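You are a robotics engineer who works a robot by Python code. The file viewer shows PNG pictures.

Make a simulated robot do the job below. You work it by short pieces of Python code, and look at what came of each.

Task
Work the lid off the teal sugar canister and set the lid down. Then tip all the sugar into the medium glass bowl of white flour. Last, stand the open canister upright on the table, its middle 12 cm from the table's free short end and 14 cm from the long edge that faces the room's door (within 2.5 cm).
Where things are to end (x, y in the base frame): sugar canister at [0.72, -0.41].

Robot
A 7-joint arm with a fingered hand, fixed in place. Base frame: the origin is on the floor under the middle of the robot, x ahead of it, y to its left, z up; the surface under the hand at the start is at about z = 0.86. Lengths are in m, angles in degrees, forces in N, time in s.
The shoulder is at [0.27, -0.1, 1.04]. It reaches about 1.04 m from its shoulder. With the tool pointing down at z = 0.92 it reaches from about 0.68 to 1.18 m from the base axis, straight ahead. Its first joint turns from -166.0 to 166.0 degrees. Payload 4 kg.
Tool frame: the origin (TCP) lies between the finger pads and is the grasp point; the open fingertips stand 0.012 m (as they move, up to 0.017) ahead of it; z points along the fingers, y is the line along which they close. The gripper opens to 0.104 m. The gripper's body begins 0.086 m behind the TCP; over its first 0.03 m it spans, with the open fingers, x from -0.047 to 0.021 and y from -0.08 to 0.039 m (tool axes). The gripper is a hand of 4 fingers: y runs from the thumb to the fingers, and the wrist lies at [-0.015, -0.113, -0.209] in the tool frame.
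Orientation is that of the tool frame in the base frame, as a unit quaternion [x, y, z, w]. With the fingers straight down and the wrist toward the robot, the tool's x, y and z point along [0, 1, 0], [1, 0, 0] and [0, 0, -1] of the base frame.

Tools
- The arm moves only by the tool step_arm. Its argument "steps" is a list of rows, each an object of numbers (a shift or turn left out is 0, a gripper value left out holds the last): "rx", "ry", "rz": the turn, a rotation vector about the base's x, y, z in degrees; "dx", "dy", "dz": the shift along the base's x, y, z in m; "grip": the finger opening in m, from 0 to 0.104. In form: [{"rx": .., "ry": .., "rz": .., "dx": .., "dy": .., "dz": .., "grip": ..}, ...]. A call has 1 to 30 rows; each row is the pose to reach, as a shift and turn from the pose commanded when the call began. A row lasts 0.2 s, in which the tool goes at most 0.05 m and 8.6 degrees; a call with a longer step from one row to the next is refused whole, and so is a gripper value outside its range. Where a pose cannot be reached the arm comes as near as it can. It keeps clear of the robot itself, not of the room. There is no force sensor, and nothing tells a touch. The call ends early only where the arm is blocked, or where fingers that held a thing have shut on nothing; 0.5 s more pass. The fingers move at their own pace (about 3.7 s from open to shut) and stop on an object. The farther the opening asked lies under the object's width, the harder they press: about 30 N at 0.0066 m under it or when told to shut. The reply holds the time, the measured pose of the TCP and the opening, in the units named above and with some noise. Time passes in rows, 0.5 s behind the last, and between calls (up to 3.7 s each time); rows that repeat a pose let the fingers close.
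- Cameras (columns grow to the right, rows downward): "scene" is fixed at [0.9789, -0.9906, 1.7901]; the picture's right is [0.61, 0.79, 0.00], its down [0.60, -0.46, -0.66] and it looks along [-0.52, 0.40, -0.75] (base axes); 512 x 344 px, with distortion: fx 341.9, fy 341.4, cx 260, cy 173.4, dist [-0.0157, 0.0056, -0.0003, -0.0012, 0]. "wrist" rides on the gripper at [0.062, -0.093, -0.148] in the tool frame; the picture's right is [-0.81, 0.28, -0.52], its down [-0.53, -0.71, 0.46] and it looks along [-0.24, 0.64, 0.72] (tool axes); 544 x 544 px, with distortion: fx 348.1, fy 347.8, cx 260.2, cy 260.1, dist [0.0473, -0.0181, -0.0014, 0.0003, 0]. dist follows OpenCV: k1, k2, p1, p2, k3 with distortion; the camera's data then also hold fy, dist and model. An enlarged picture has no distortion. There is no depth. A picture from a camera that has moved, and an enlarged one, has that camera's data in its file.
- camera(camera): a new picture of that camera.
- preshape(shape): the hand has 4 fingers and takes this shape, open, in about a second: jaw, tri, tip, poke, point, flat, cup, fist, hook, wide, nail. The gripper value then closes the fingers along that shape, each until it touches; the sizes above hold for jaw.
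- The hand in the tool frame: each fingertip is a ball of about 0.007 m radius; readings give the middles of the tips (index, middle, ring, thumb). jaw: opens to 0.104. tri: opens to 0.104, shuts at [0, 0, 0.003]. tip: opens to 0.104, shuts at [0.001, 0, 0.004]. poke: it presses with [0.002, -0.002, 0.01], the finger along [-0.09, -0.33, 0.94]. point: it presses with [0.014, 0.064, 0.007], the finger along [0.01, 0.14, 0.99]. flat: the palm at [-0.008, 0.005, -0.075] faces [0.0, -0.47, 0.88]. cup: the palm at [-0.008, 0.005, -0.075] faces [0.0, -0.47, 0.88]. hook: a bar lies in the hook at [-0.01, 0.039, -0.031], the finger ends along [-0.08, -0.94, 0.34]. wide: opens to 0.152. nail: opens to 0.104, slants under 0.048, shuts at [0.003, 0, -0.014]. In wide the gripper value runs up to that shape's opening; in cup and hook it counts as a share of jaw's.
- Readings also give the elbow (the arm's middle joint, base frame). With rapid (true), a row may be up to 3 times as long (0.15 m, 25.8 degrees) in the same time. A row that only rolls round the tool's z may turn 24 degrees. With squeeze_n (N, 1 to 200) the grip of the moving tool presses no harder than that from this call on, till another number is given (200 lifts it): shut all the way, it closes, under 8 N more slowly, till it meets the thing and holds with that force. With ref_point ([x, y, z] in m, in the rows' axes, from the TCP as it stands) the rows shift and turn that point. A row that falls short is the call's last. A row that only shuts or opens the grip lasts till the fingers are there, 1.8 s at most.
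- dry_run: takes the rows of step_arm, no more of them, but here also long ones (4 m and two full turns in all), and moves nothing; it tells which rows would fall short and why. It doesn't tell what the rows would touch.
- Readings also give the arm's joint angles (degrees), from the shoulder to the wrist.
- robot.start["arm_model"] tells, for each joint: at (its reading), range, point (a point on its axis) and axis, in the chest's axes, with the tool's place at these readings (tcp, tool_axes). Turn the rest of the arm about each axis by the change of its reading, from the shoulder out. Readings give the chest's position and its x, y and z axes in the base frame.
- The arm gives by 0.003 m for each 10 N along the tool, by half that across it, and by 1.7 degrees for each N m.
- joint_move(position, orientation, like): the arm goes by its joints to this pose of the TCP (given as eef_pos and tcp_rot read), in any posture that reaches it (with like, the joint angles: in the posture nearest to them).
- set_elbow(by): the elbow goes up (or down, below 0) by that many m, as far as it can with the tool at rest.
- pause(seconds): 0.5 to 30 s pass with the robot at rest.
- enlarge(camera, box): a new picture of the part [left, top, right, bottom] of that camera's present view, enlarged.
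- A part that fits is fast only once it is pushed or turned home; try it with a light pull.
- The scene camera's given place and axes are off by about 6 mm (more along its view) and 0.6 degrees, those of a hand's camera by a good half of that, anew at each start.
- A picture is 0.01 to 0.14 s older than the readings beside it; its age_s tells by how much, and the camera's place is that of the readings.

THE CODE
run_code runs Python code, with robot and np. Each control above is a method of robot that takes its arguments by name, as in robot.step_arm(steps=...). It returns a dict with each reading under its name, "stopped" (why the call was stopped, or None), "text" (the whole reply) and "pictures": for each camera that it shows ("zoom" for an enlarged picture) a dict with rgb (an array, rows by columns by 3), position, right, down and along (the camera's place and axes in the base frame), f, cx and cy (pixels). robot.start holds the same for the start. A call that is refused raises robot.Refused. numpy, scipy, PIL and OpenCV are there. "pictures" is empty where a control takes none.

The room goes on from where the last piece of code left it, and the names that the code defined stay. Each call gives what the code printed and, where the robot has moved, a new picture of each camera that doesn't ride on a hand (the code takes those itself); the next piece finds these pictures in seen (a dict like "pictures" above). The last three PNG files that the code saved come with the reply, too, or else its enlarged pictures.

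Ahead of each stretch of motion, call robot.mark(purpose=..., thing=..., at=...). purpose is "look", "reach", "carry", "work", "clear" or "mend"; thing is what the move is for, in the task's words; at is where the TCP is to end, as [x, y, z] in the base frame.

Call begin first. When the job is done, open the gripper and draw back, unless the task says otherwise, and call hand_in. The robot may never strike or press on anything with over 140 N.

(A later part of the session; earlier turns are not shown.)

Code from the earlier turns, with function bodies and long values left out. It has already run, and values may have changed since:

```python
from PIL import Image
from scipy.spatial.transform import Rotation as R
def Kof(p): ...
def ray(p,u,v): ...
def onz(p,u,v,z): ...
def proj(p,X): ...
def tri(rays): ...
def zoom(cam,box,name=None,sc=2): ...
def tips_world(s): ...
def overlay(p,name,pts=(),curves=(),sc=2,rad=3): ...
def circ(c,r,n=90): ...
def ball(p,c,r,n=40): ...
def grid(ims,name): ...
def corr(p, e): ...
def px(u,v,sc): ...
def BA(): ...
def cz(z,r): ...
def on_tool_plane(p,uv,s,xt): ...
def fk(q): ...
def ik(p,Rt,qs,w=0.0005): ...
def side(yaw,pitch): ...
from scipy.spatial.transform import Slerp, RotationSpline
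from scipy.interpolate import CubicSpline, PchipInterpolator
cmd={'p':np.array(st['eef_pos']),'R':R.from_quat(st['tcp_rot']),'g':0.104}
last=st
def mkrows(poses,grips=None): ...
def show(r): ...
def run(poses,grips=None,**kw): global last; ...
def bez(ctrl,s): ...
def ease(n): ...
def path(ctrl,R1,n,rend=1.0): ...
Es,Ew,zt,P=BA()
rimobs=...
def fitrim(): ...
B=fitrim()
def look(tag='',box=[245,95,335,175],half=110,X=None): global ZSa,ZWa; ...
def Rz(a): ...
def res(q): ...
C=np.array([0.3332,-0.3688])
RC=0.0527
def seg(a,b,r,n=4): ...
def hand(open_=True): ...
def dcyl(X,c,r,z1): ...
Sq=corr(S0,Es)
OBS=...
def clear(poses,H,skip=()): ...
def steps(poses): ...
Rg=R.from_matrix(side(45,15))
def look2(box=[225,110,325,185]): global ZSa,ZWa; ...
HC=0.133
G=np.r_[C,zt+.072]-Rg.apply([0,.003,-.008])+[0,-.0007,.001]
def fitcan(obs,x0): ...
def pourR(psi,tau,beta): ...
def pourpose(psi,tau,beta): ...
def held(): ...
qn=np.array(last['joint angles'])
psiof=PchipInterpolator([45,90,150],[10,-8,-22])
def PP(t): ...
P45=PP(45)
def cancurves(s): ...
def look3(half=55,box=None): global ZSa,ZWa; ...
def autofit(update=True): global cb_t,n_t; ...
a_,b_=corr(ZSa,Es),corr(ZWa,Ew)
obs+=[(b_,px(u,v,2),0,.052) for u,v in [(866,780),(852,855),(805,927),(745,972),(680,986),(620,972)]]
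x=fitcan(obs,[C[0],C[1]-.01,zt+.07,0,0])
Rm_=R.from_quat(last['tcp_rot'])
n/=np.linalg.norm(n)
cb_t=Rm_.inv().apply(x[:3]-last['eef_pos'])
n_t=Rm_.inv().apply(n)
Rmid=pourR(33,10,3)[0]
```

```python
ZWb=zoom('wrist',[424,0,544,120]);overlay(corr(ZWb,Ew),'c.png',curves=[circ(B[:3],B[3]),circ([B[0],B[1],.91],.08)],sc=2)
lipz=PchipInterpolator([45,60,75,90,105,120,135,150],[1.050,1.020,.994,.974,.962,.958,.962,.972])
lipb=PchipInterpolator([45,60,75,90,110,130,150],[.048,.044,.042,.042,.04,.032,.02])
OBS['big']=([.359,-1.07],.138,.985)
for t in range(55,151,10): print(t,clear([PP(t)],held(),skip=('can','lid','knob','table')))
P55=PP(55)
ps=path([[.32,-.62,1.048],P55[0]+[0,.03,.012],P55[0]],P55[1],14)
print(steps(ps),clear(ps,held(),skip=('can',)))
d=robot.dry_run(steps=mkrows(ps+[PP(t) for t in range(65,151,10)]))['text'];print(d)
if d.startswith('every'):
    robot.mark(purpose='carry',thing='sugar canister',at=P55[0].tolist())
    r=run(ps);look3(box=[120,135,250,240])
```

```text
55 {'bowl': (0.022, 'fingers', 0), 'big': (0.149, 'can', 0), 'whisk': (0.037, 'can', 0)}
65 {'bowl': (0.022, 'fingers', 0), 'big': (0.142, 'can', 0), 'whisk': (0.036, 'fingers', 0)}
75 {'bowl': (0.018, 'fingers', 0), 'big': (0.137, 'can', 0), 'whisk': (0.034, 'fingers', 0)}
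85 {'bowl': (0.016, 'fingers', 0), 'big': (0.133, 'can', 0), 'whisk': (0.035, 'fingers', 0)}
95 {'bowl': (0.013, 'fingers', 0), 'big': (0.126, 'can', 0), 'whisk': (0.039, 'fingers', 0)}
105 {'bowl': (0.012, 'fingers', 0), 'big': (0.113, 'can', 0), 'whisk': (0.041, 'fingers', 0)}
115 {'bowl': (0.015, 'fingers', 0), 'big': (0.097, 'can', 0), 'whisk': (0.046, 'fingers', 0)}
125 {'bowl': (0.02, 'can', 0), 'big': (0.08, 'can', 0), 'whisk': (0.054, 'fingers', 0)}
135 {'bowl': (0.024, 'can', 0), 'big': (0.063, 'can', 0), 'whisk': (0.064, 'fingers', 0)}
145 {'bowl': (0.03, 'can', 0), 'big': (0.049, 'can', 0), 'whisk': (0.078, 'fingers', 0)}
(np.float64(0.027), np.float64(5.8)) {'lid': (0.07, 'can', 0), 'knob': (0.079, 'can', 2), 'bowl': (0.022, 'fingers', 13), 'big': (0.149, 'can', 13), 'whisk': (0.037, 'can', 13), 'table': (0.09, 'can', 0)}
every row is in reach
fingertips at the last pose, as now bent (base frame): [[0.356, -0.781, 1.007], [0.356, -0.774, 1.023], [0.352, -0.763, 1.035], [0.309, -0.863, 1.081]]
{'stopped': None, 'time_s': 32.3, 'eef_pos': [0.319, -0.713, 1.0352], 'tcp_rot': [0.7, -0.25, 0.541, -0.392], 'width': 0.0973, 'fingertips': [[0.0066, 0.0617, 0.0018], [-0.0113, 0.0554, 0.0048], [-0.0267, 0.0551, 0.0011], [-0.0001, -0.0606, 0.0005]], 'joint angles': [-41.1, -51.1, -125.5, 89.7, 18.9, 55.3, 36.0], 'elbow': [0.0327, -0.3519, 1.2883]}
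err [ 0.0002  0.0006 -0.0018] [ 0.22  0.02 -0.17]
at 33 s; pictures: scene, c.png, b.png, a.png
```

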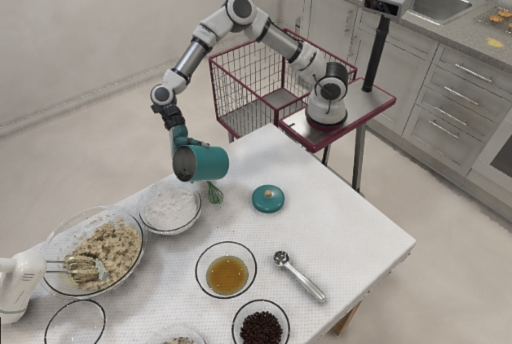

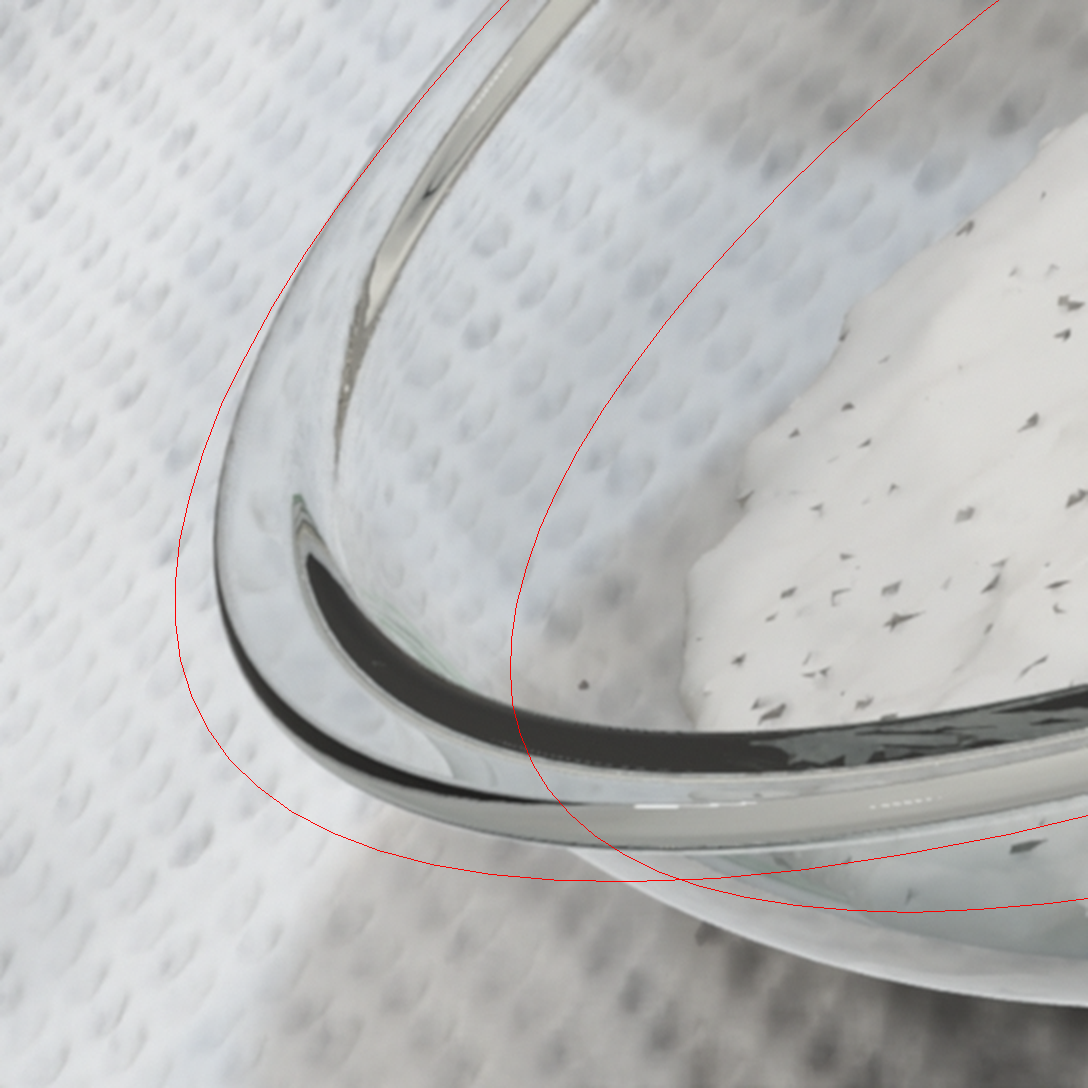

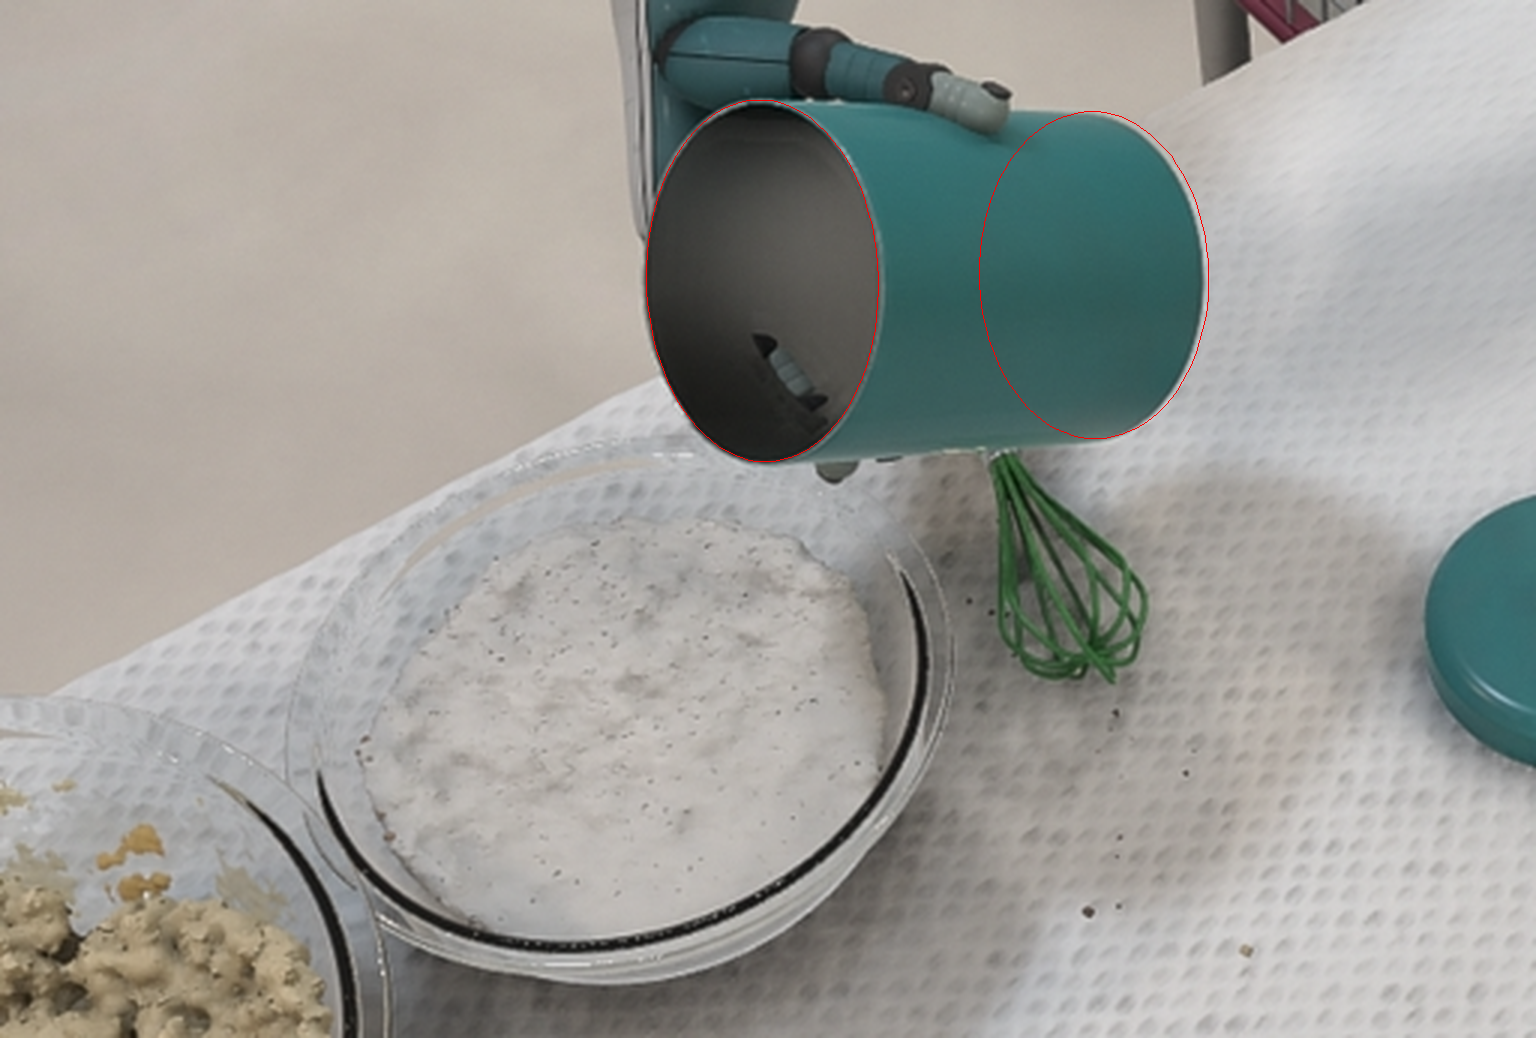

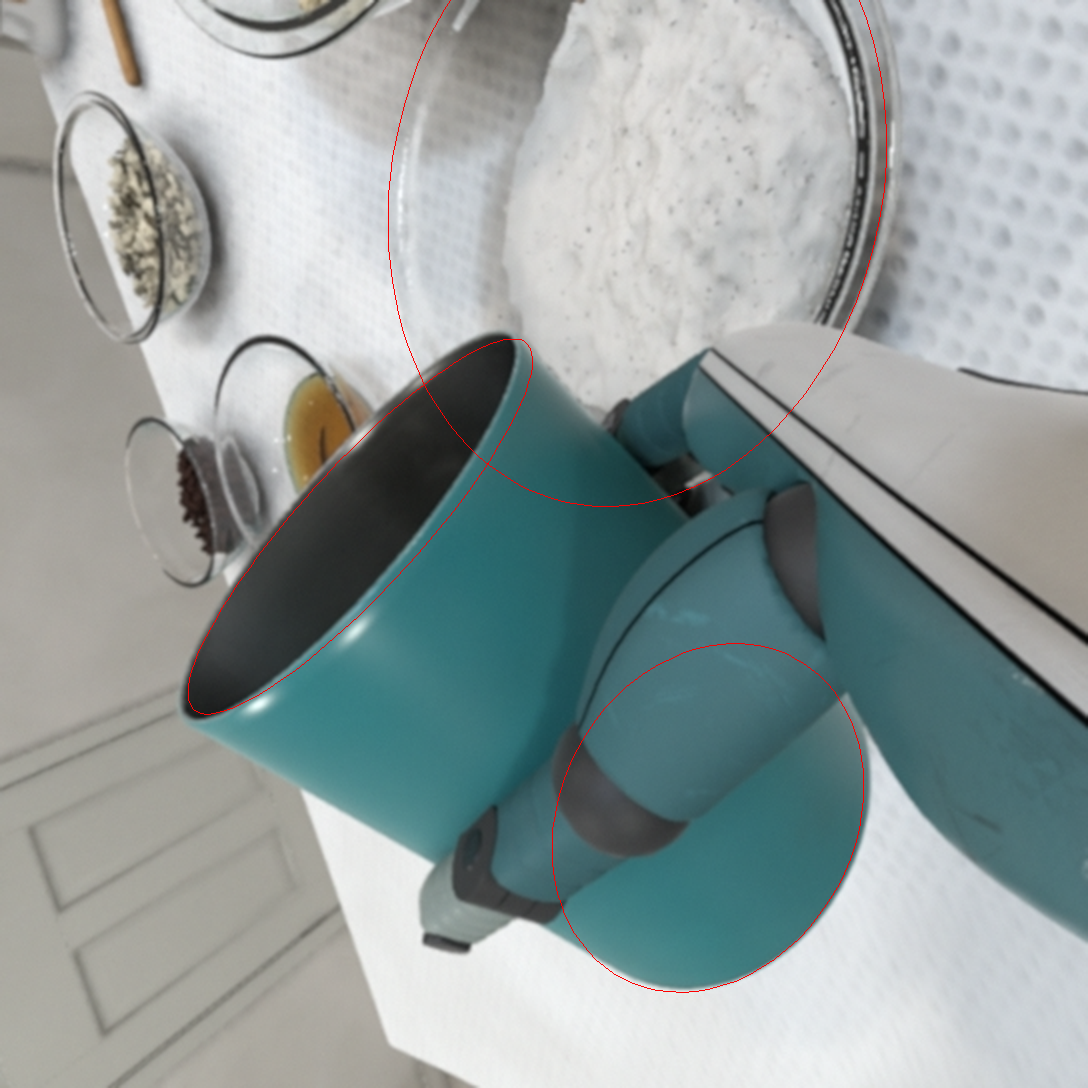

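```python
rimobs+=[('w',ZWb,px(u,v,2)) for u,v in [(490,8),(385,135),(290,295),(228,455),(215,560),(250,690),(350,775),(480,815),(640,826),(850,812),(1080,768)]]
rimobs+=[('w',ZWa,px(u,v,2)) for u,v in [(880,10),(900,130),(892,240),(862,325),(392,250),(400,130),(440,15)]]
Bold=B.copy();B=fitrim();OBS['bowl']=(B[:2],B[3],B[2]+.003)
assert np.abs(B-Bold).max()<.008
taus=[56.5,59.5,63,66.5,70,73.5,77,80,83,86,88.5,91,93,95,97,99,101,102.5,104,105.5,107,108]
ps=[PP(t) for t in taus]
print(steps(ps),clear(ps,held(),skip=('can',)))
robot.mark(purpose='work',thing='sugar, tipped into the bowl of flour',at=PP(145)[0].tolist())
r=run(ps);look3(box=[110,145,240,250])
```

```text
[ 0.3251 -0.8377  0.9384  0.1022] 0.0046
(np.float64(0.004), np.float64(3.8)) {'lid': (0.116, 'can', 6), 'knob': (0.137, 'can', 6), 'bowl': (0.008, 'fingers', 16), 'big': (0.108, 'can', 21), 'whisk': (0.034, 'fingers', 6), 'table': (0.089, 'fingers', 18)}
{'stopped': None, 'time_s': 37.9, 'eef_pos': [0.3462, -0.759, 1.0274], 'tcp_rot': [-0.382, 0.539, -0.462, 0.592], 'width': 0.0985, 'fingertips': [[0.0062, 0.0571, 0.0018], [-0.0113, 0.0576, 0.0039], [-0.0274, 0.0565, 0.0003], [-0.0001, -0.0623, 0.0016]], 'joint angles': [-49.6, -60.4, -126.1, 75.0, 16.9, 73.3, 92.9], 'elbow': [0.0494, -0.4113, 1.228]}
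err [ 0.0007 -0.0002 -0.0003] [-0.03  0.04  0.05]
at 39 s; pictures: scene, b.png, a.png
```

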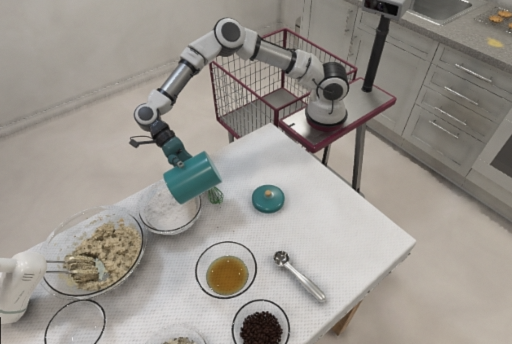

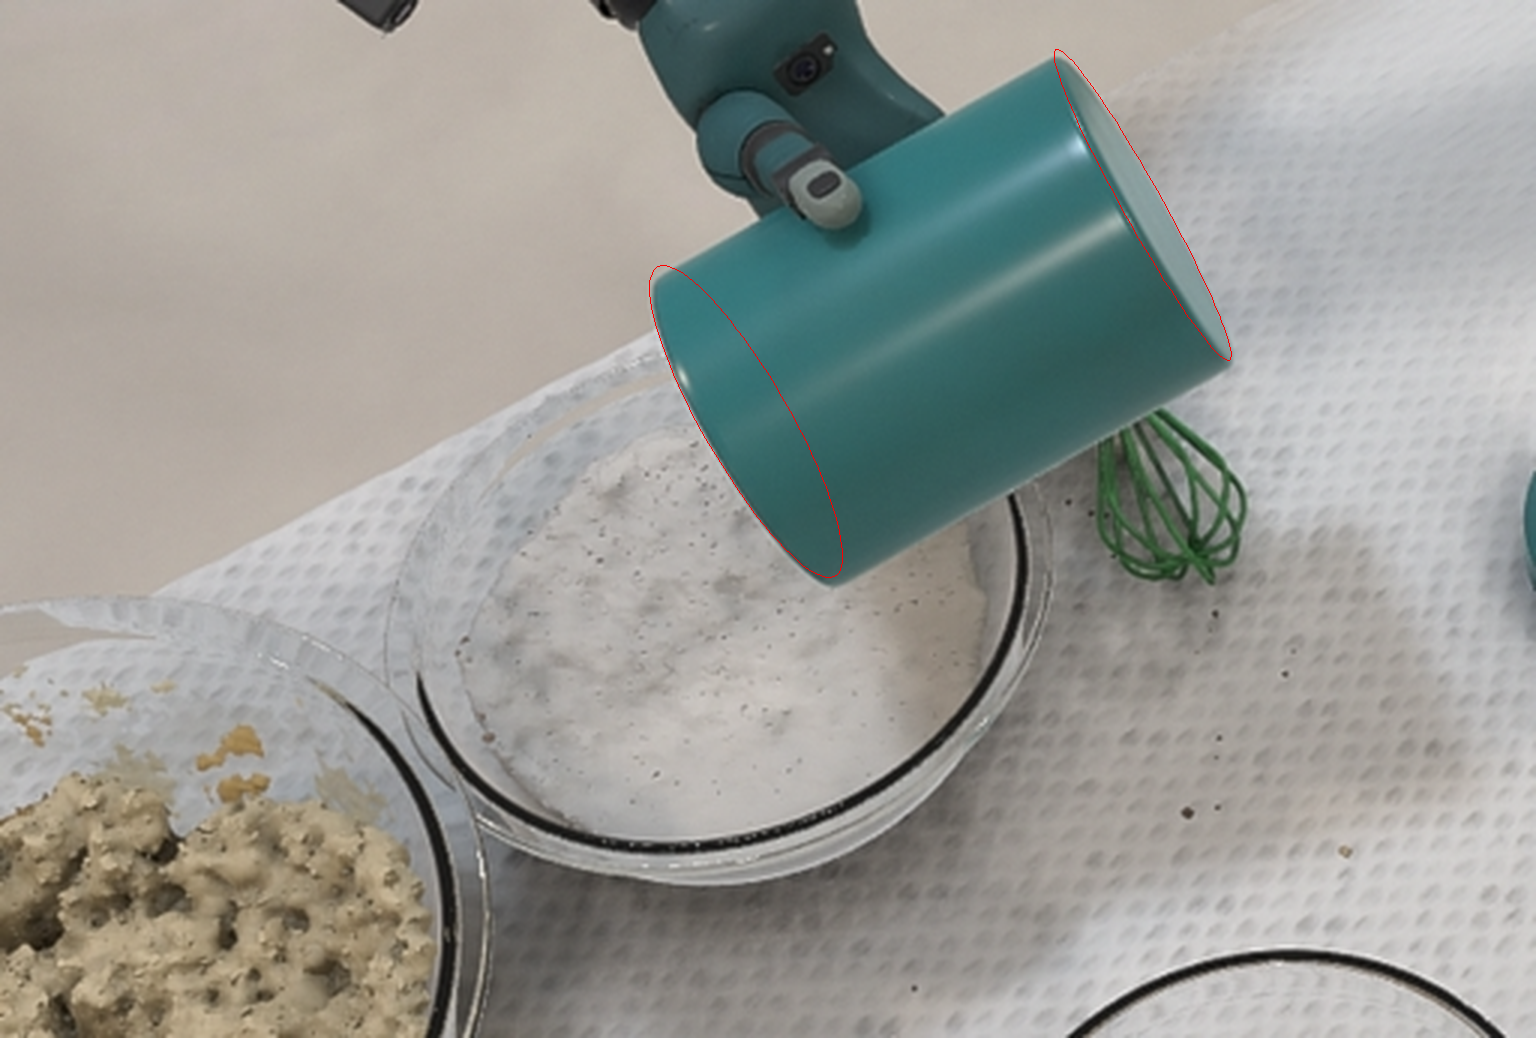

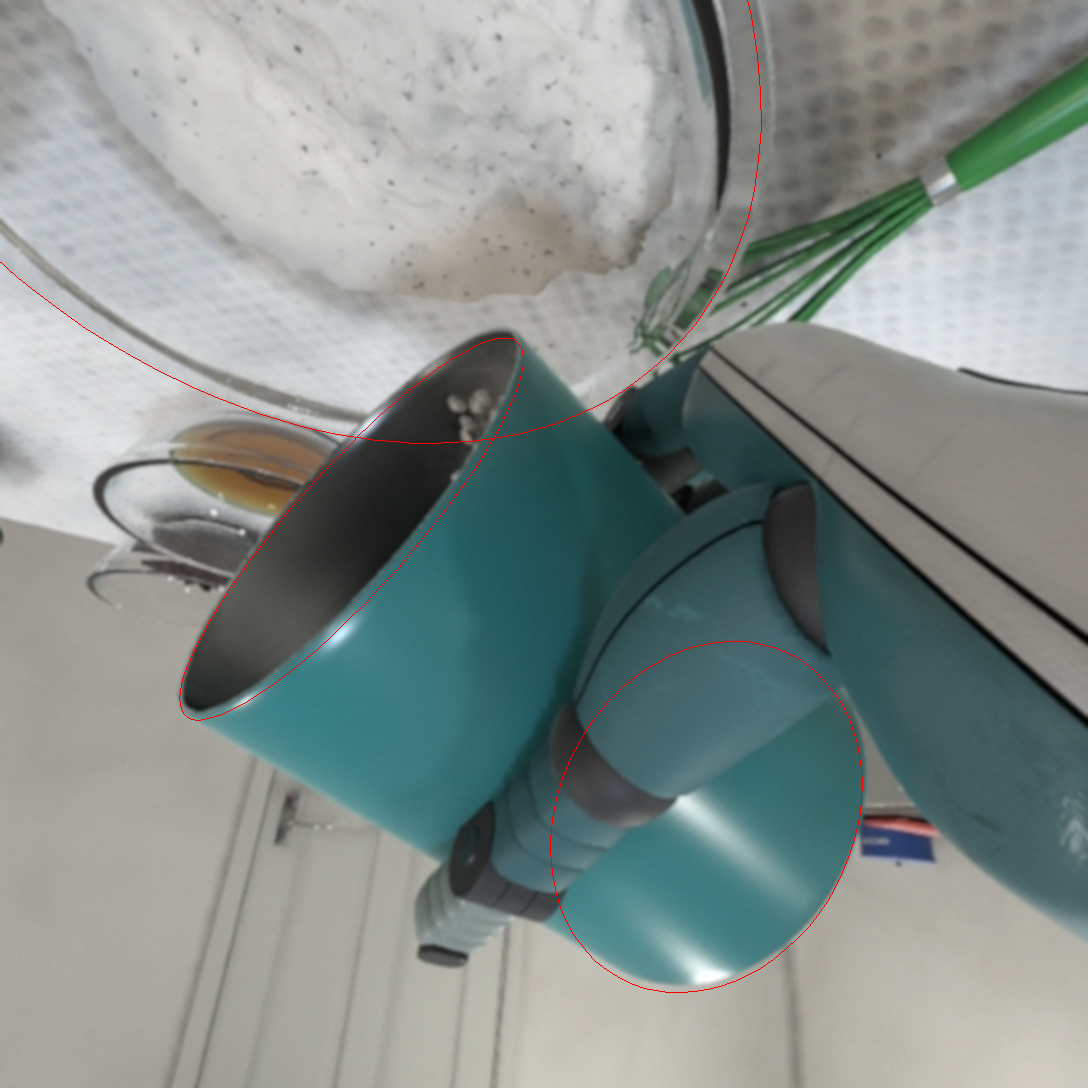

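```python
taus=list(np.linspace(109.2,135,21))
ps=[PP(t) for t in taus]
r=run(ps);look3(box=[110,145,240,250])
```

```text
{'stopped': None, 'time_s': 47.1, 'eef_pos': [0.3349, -0.8034, 1.0393], 'tcp_rot': [-0.175, 0.601, -0.392, 0.675], 'width': 0.0985, 'fingertips': [[0.0062, 0.0571, 0.0018], [-0.0113, 0.0576, 0.0039], [-0.0274, 0.0565, 0.0003], [0.0015, -0.0615, 0.001]], 'joint angles': [-54.8, -67.8, -128.0, 59.9, 25.8, 86.4, 116.6], 'elbow': [0.0675, -0.445, 1.1788]}
err [-0.0017  0.0004 -0.001 ] [ 0.    0.09 -0.11]
at 48 s; pictures: scene, b.png, a.png
```

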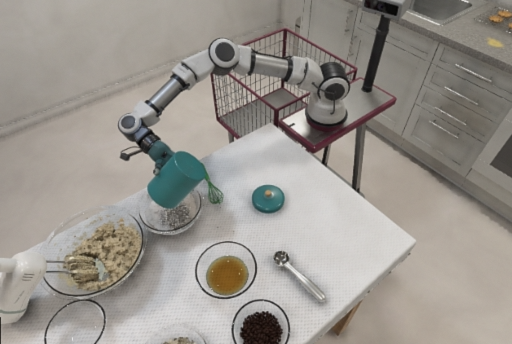

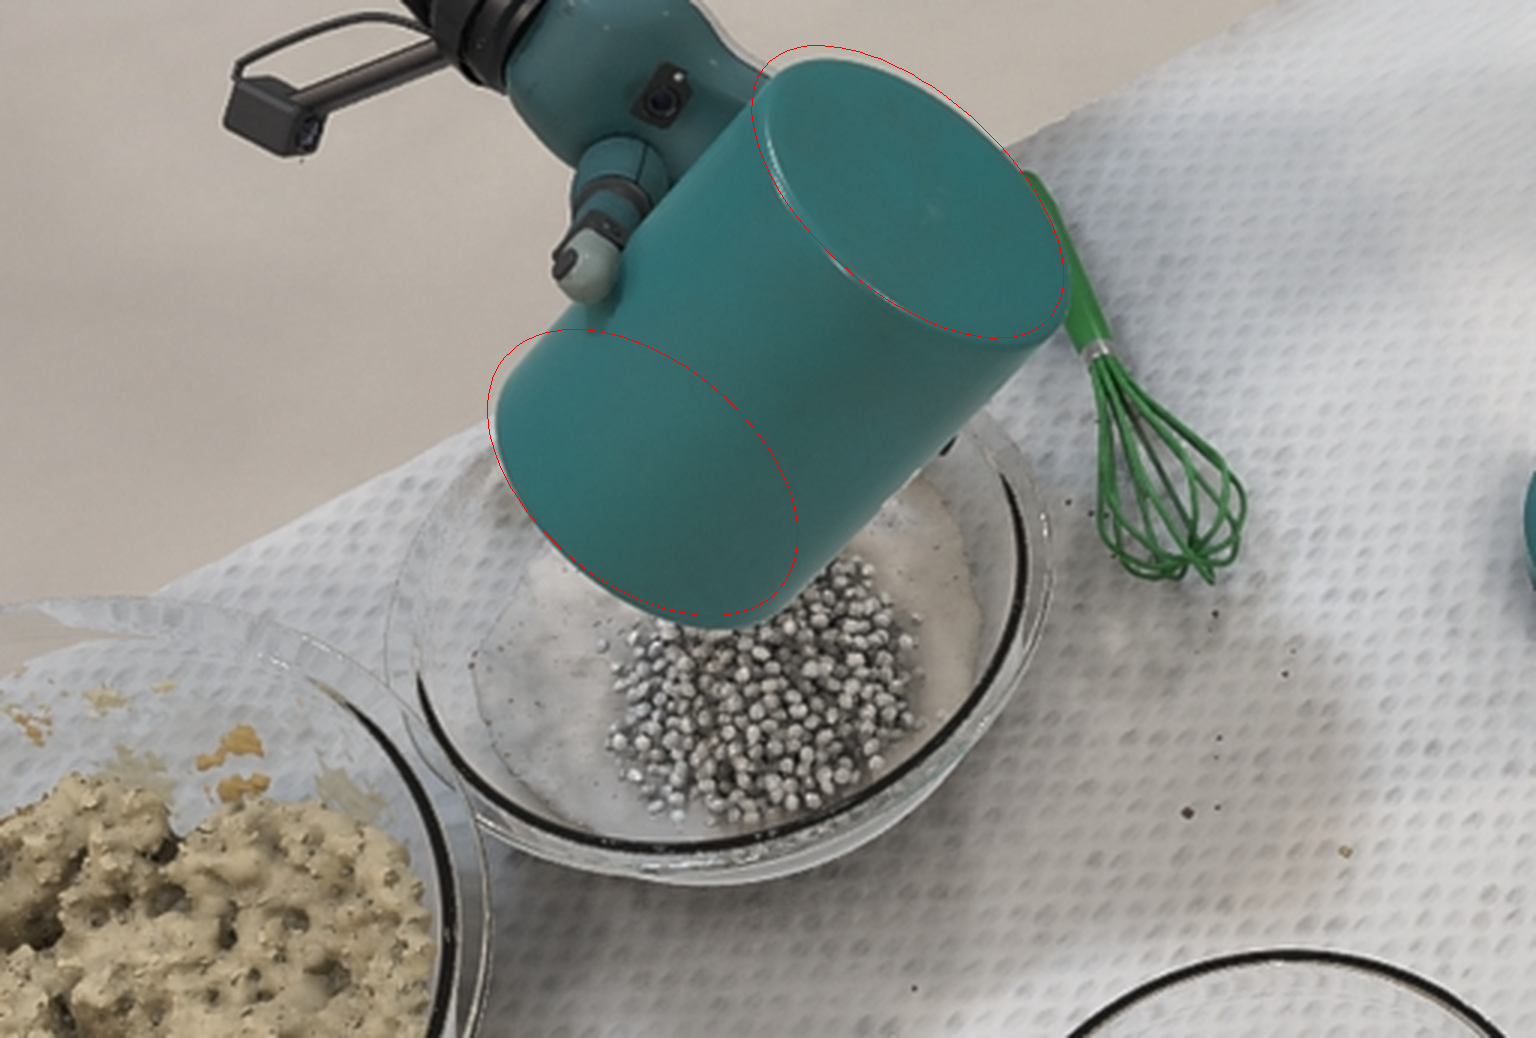

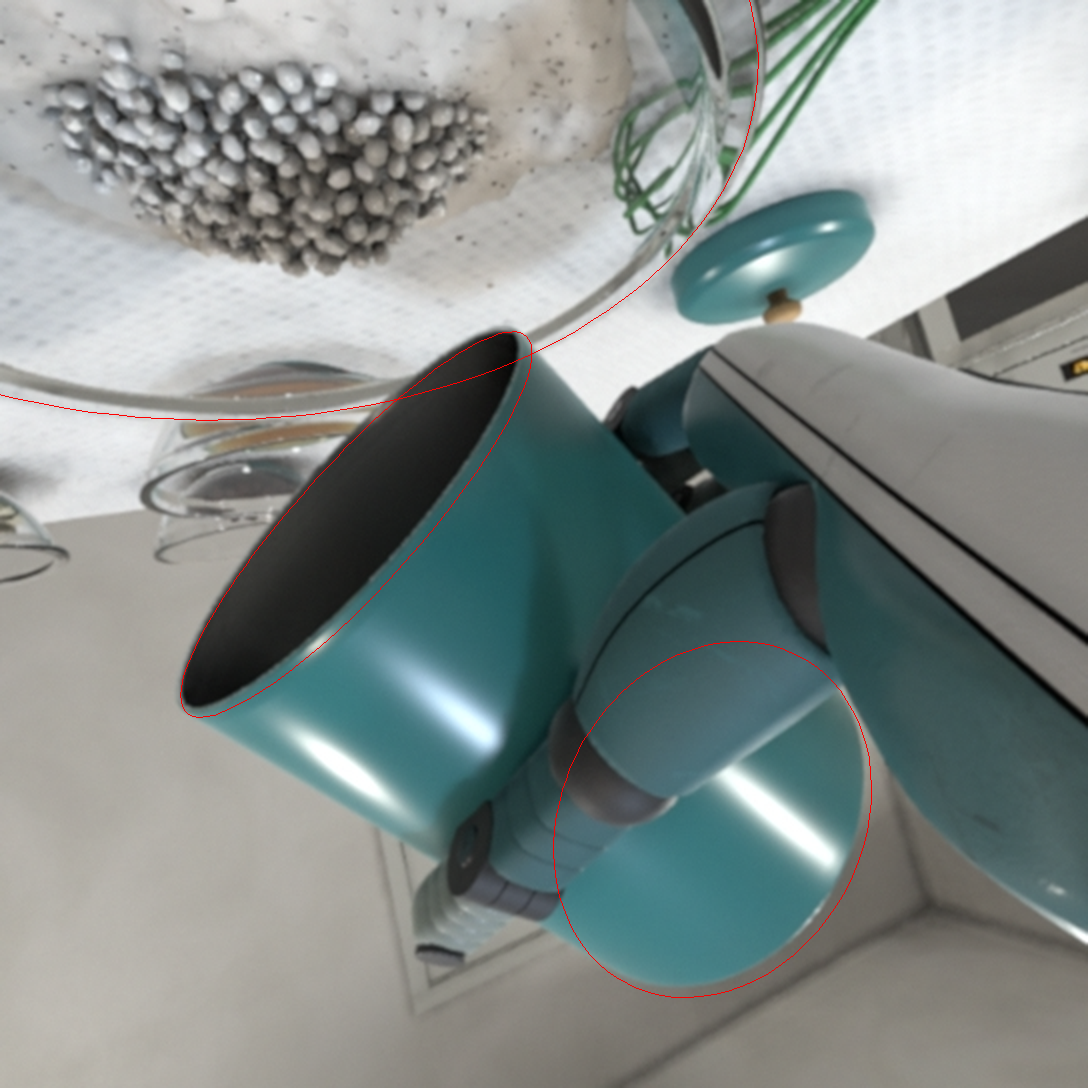

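```python
TG=np.array([0.717,-0.411])
Rins=pourR(32,46,3)[0];Pins=np.array([.575,-.525,1.035])
back=[PP(t) for t in (147,141,133.5,126,118.5,111,103.5,96,88.5,81,74,68)]
back=[(p+[0,0,min(.02,.004*(i+1))],Rr) for i,(p,Rr) in enumerate(back)]
sl=Slerp([0,1],R.concatenate([back[-1][1],Rins]))
n_=14;tt=np.arange(1,n_+1)/n_
go=[(bez([back[-1][0],back[-1][0]+[.03,.06,.015],Pins],s),sl(1-(1-t)**1.5)) for s,t in zip(ease(n_)*.9+.1*tt,tt)]
fin=[PP(t) for t in (138,142,146,149,150)]
print(steps(fin+back+go),clear(fin+back+go,held(),skip=('can',)))
Rf=Rz(20-45)*Rg;Pf=np.r_[TG,zt]-Rf.apply(cb_t)
d=robot.dry_run(steps=mkrows(fin[-1:]+back+go+[(Pf,Rf),(Pf-Rf.apply([0,0,.1]),Rf)]))['text'];print(d)
if d.startswith('every'):
    robot.mark(purpose='work',thing='sugar, tipped into the bowl of flour',at=fin[-1][0].tolist())
    r=run(fin)
    Image.fromarray(robot.camera(camera='wrist')['pictures']['wrist']['rgb']).save('c.png')
    assert not r['stopped']
    robot.mark(purpose='carry',thing='sugar canister',at=Pf.tolist())
    r=run(back+go);look3()
```

```text
(np.float64(0.039), np.float64(7.9)) {'lid': (0.07, 'can', 27), 'knob': (0.058, 'can', 26), 'bowl': (0.022, 'can', 0), 'big': (0.042, 'can', 4), 'whisk': (0.054, 'fingers', 15), 'table': (0.087, 'can', 30)}
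every row is in reach
fingertips at the last pose, as now bent (base frame): [[0.649, -0.498, 0.965], [0.647, -0.499, 0.948], [0.639, -0.501, 0.934], [0.606, -0.387, 0.961]]
{'stopped': None, 'time_s': 49.5, 'eef_pos': [0.3261, -0.8321, 1.0497], 'tcp_rot': [-0.057, 0.61, -0.338, 0.715], 'width': 0.0985, 'fingertips': [[0.0062, 0.0571, 0.0018], [-0.0113, 0.0576, 0.0039], [-0.0274, 0.0565, 0.0003], [0.0015, -0.0615, 0.001]], 'joint angles': [-57.9, -73.1, -127.6, 49.4, 31.6, 93.4, 131.5], 'elbow': [0.0764, -0.4632, 1.1405]}
err [ 0.0006 -0.0006  0.0004] [ 0.35 -0.16  0.06]
{'stopped': None, 'time_s': 55.1, 'eef_pos': [0.5751, -0.5236, 1.0338], 'tcp_rot': [0.755, -0.03, 0.469, -0.458], 'width': 0.0985, 'fingertips': [[0.0056, 0.0571, 0.002], [-0.0119, 0.0572, 0.0037], [-0.0273, 0.0561, 0.0002], [0.0015, -0.0615, 0.001]], 'joint angles': [-49.1, -58.7, -100.7, 113.5, -2.2, 35.7, 46.3], 'elbow': [0.0603, -0.4034, 1.2544]}
err [ 0.0001  0.0014 -0.0012] [ 0.13 -0.06  0.12]
at 55 s; pictures: scene, c.png, b.png, a.png
```

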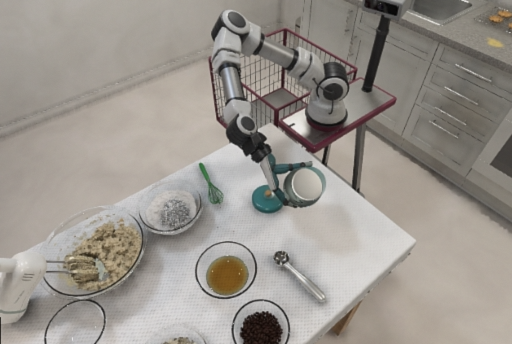

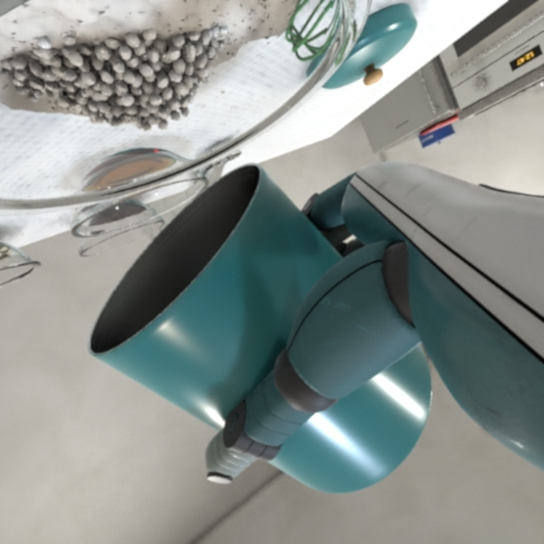

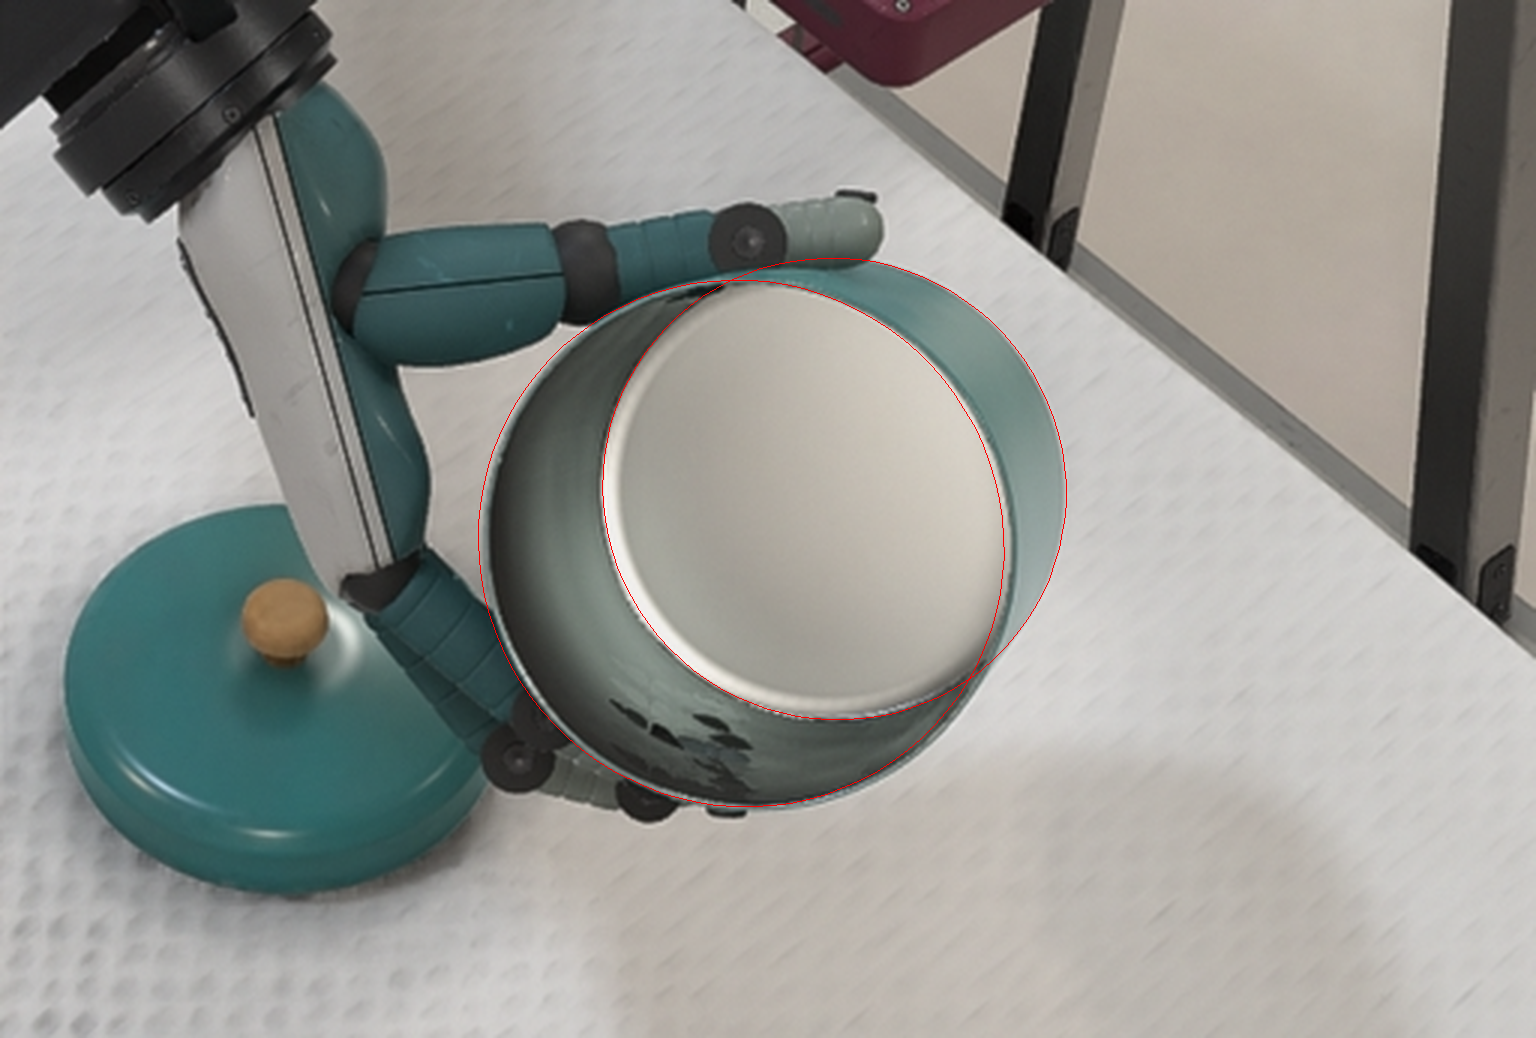

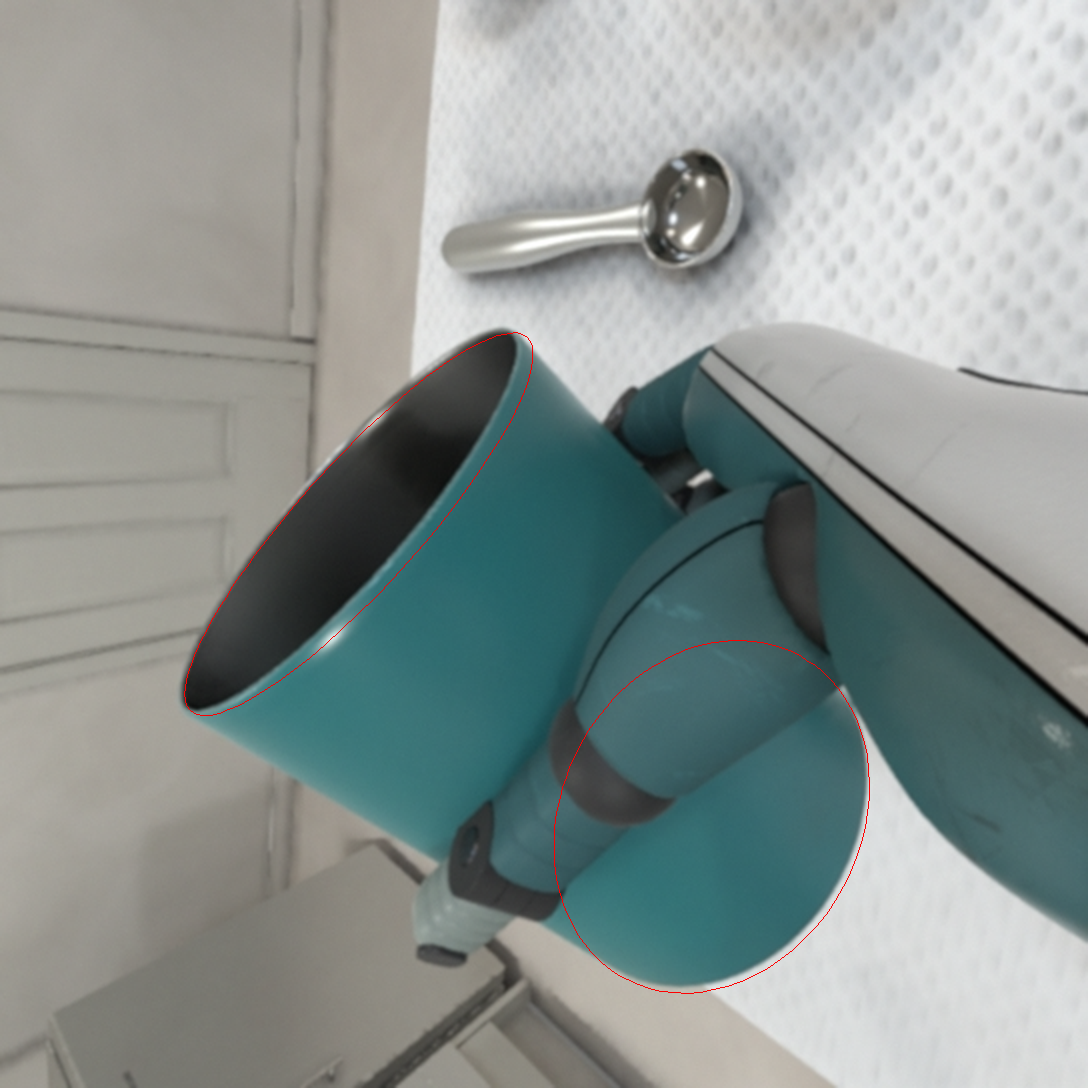

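```python
Pf[2]=0.933
ps=path([[.70,-.42,1.03],[Pf[0],Pf[1],.99],Pf+[0,0,.015],Pf],Rf,15,rend=.68)
print(Pf,steps(ps),clear(ps[:-4],held(),skip=('can',)))
if steps(ps)[1]>8.4: ps=path([[.70,-.42,1.03],[Pf[0],Pf[1],.99],Pf+[0,0,.015],Pf],Rf,17,rend=.68)
robot.mark(purpose='carry',thing='sugar canister',at=Pf.tolist())
r=run(ps);look3()
overlay(corr(ZSa,Es),'b.png',curves=[circ([*TG,zt],.052),circ([*TG,zt+HC],.0523)],sc=3)
```

```text
[ 0.71687021 -0.41344181  0.933     ] (np.float64(0.032), np.float64(7.3)) {'lid': (0.078, 'wrist', 10), 'knob': (0.099, 'can', 0), 'bowl': (0.169, 'wrist', 0), 'big': (0.299, 'wrist', 0), 'whisk': (0.151, 'wrist', 0), 'table': (0.012, 'can', 10)}
{'stopped': None, 'time_s': 58.3, 'eef_pos': [0.7161, -0.413, 0.9326], 'tcp_rot': [0.782, 0.138, 0.598, -0.107], 'width': 0.0985, 'fingertips': [[0.0056, 0.0571, 0.002], [-0.0119, 0.0572, 0.0037], [-0.0273, 0.0561, 0.0002], [0.0015, -0.0615, 0.001]], 'joint angles': [-74.0, -66.8, -116.7, 139.6, -20.2, -48.4, 26.9], 'elbow': [0.1954, -0.493, 1.1909]}
err [-0.0008  0.0004 -0.0004] [0.07 0.2  0.12]
at 58 s; pictures: scene, a.png, b.png
```

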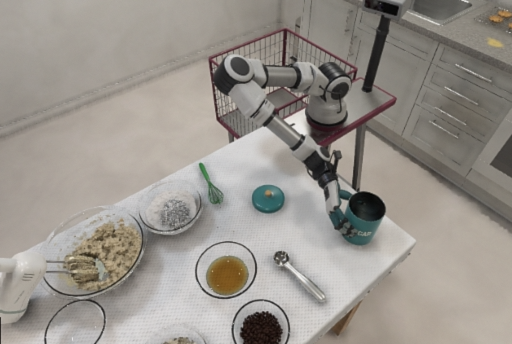

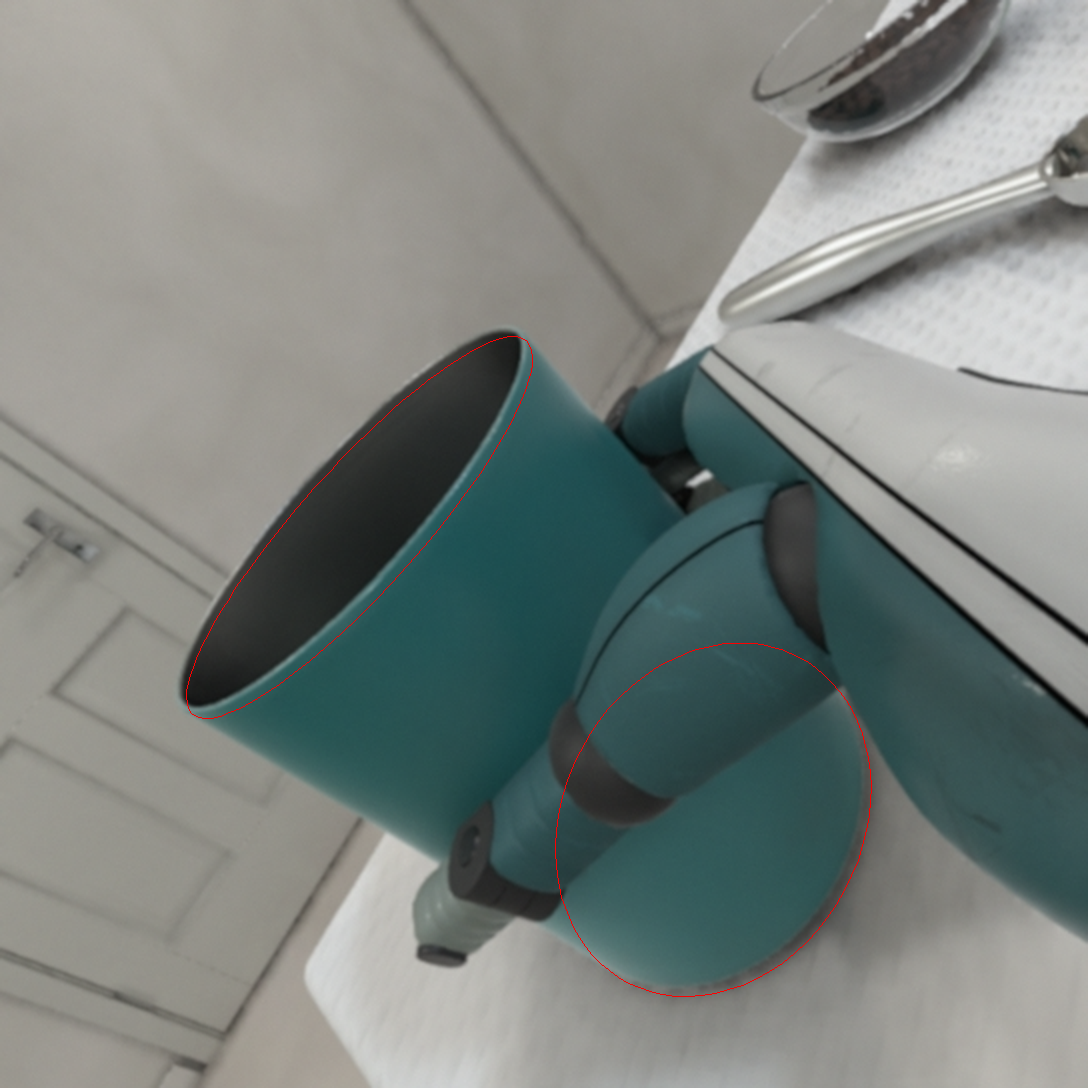

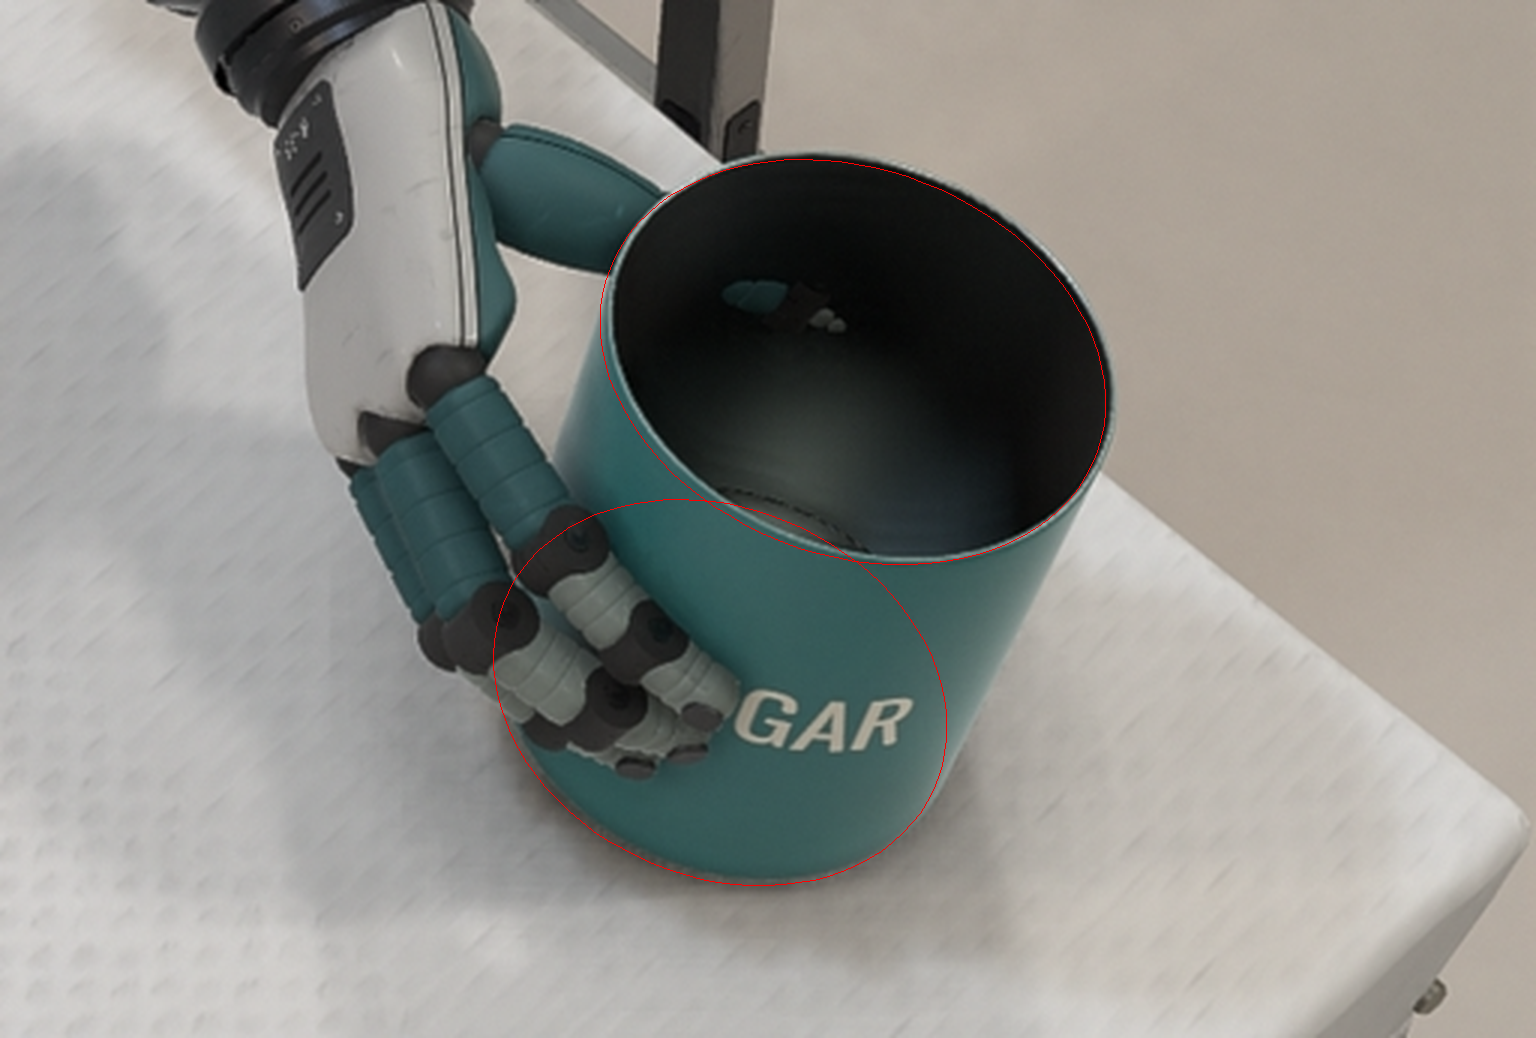

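```python
OBS['can']=(TG,RC,zt+HC)
E1=Pf-Rf.apply([0,0,.07]);E2=Pf-Rf.apply([0,0,.115])+[0,-.005,.075]
ps=path([E1,E2],Rf,9)
print(E2,steps(ps),clear(ps,hand()))
d=robot.dry_run(steps=mkrows(ps))['text'];print(d)
if d.startswith('every'):
    robot.mark(purpose='clear',thing='sugar canister',at=E2.tolist())
    r=run([(cmd['p'].copy(),cmd['R'])]+ps,[.152]*10)
    ZF=zoom('scene',[305,170,425,262]);overlay(corr(ZF,Es),'b.png',curves=[circ([*TG,zt],.052),circ([*TG,zt+HC],.0523)],sc=3)
    zoom('scene',[110,155,250,255],'a.png',3)
    zoom('scene',[0,120,330,344],'c.png',3)
```

```text
[ 0.61248777 -0.45643391  1.03776419] (np.float64(0.027), np.float64(0.0)) {'can': (0.005, 'thumb', 0), 'lid': (0.065, 'wrist', 2), 'knob': (0.089, 'wrist', 3), 'bowl': (0.265, 'wrist', 6), 'big': (0.434, 'palm', 8), 'whisk': (0.195, 'wrist', 5), 'table': (0.033, 'wrist', 0)}
every row is in reach
fingertips at the last pose, as now bent (base frame): [[0.635, -0.508, 1.042], [0.633, -0.509, 1.025], [0.625, -0.511, 1.01], [0.592, -0.397, 1.038]]
{'stopped': None, 'time_s': 61.5, 'eef_pos': [0.6124, -0.4549, 1.0383], 'tcp_rot': [0.783, 0.138, 0.598, -0.108], 'width': 0.1519, 'fingertips': [[0.0062, 0.083, -0.0145], [-0.0103, 0.0829, -0.0136], [-0.0279, 0.0828, -0.0175], [-0.0002, -0.0836, -0.0163]], 'joint angles': [-46.3, -58.1, -99.1, 142.1, -25.6, -25.6, 38.3], 'elbow': [0.0475, -0.3896, 1.2624]}
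err [-0.0001  0.0015  0.0005] [0.14 0.29 0.17]
at 62 s; pictures: scene, b.png, a.png, c.png
```

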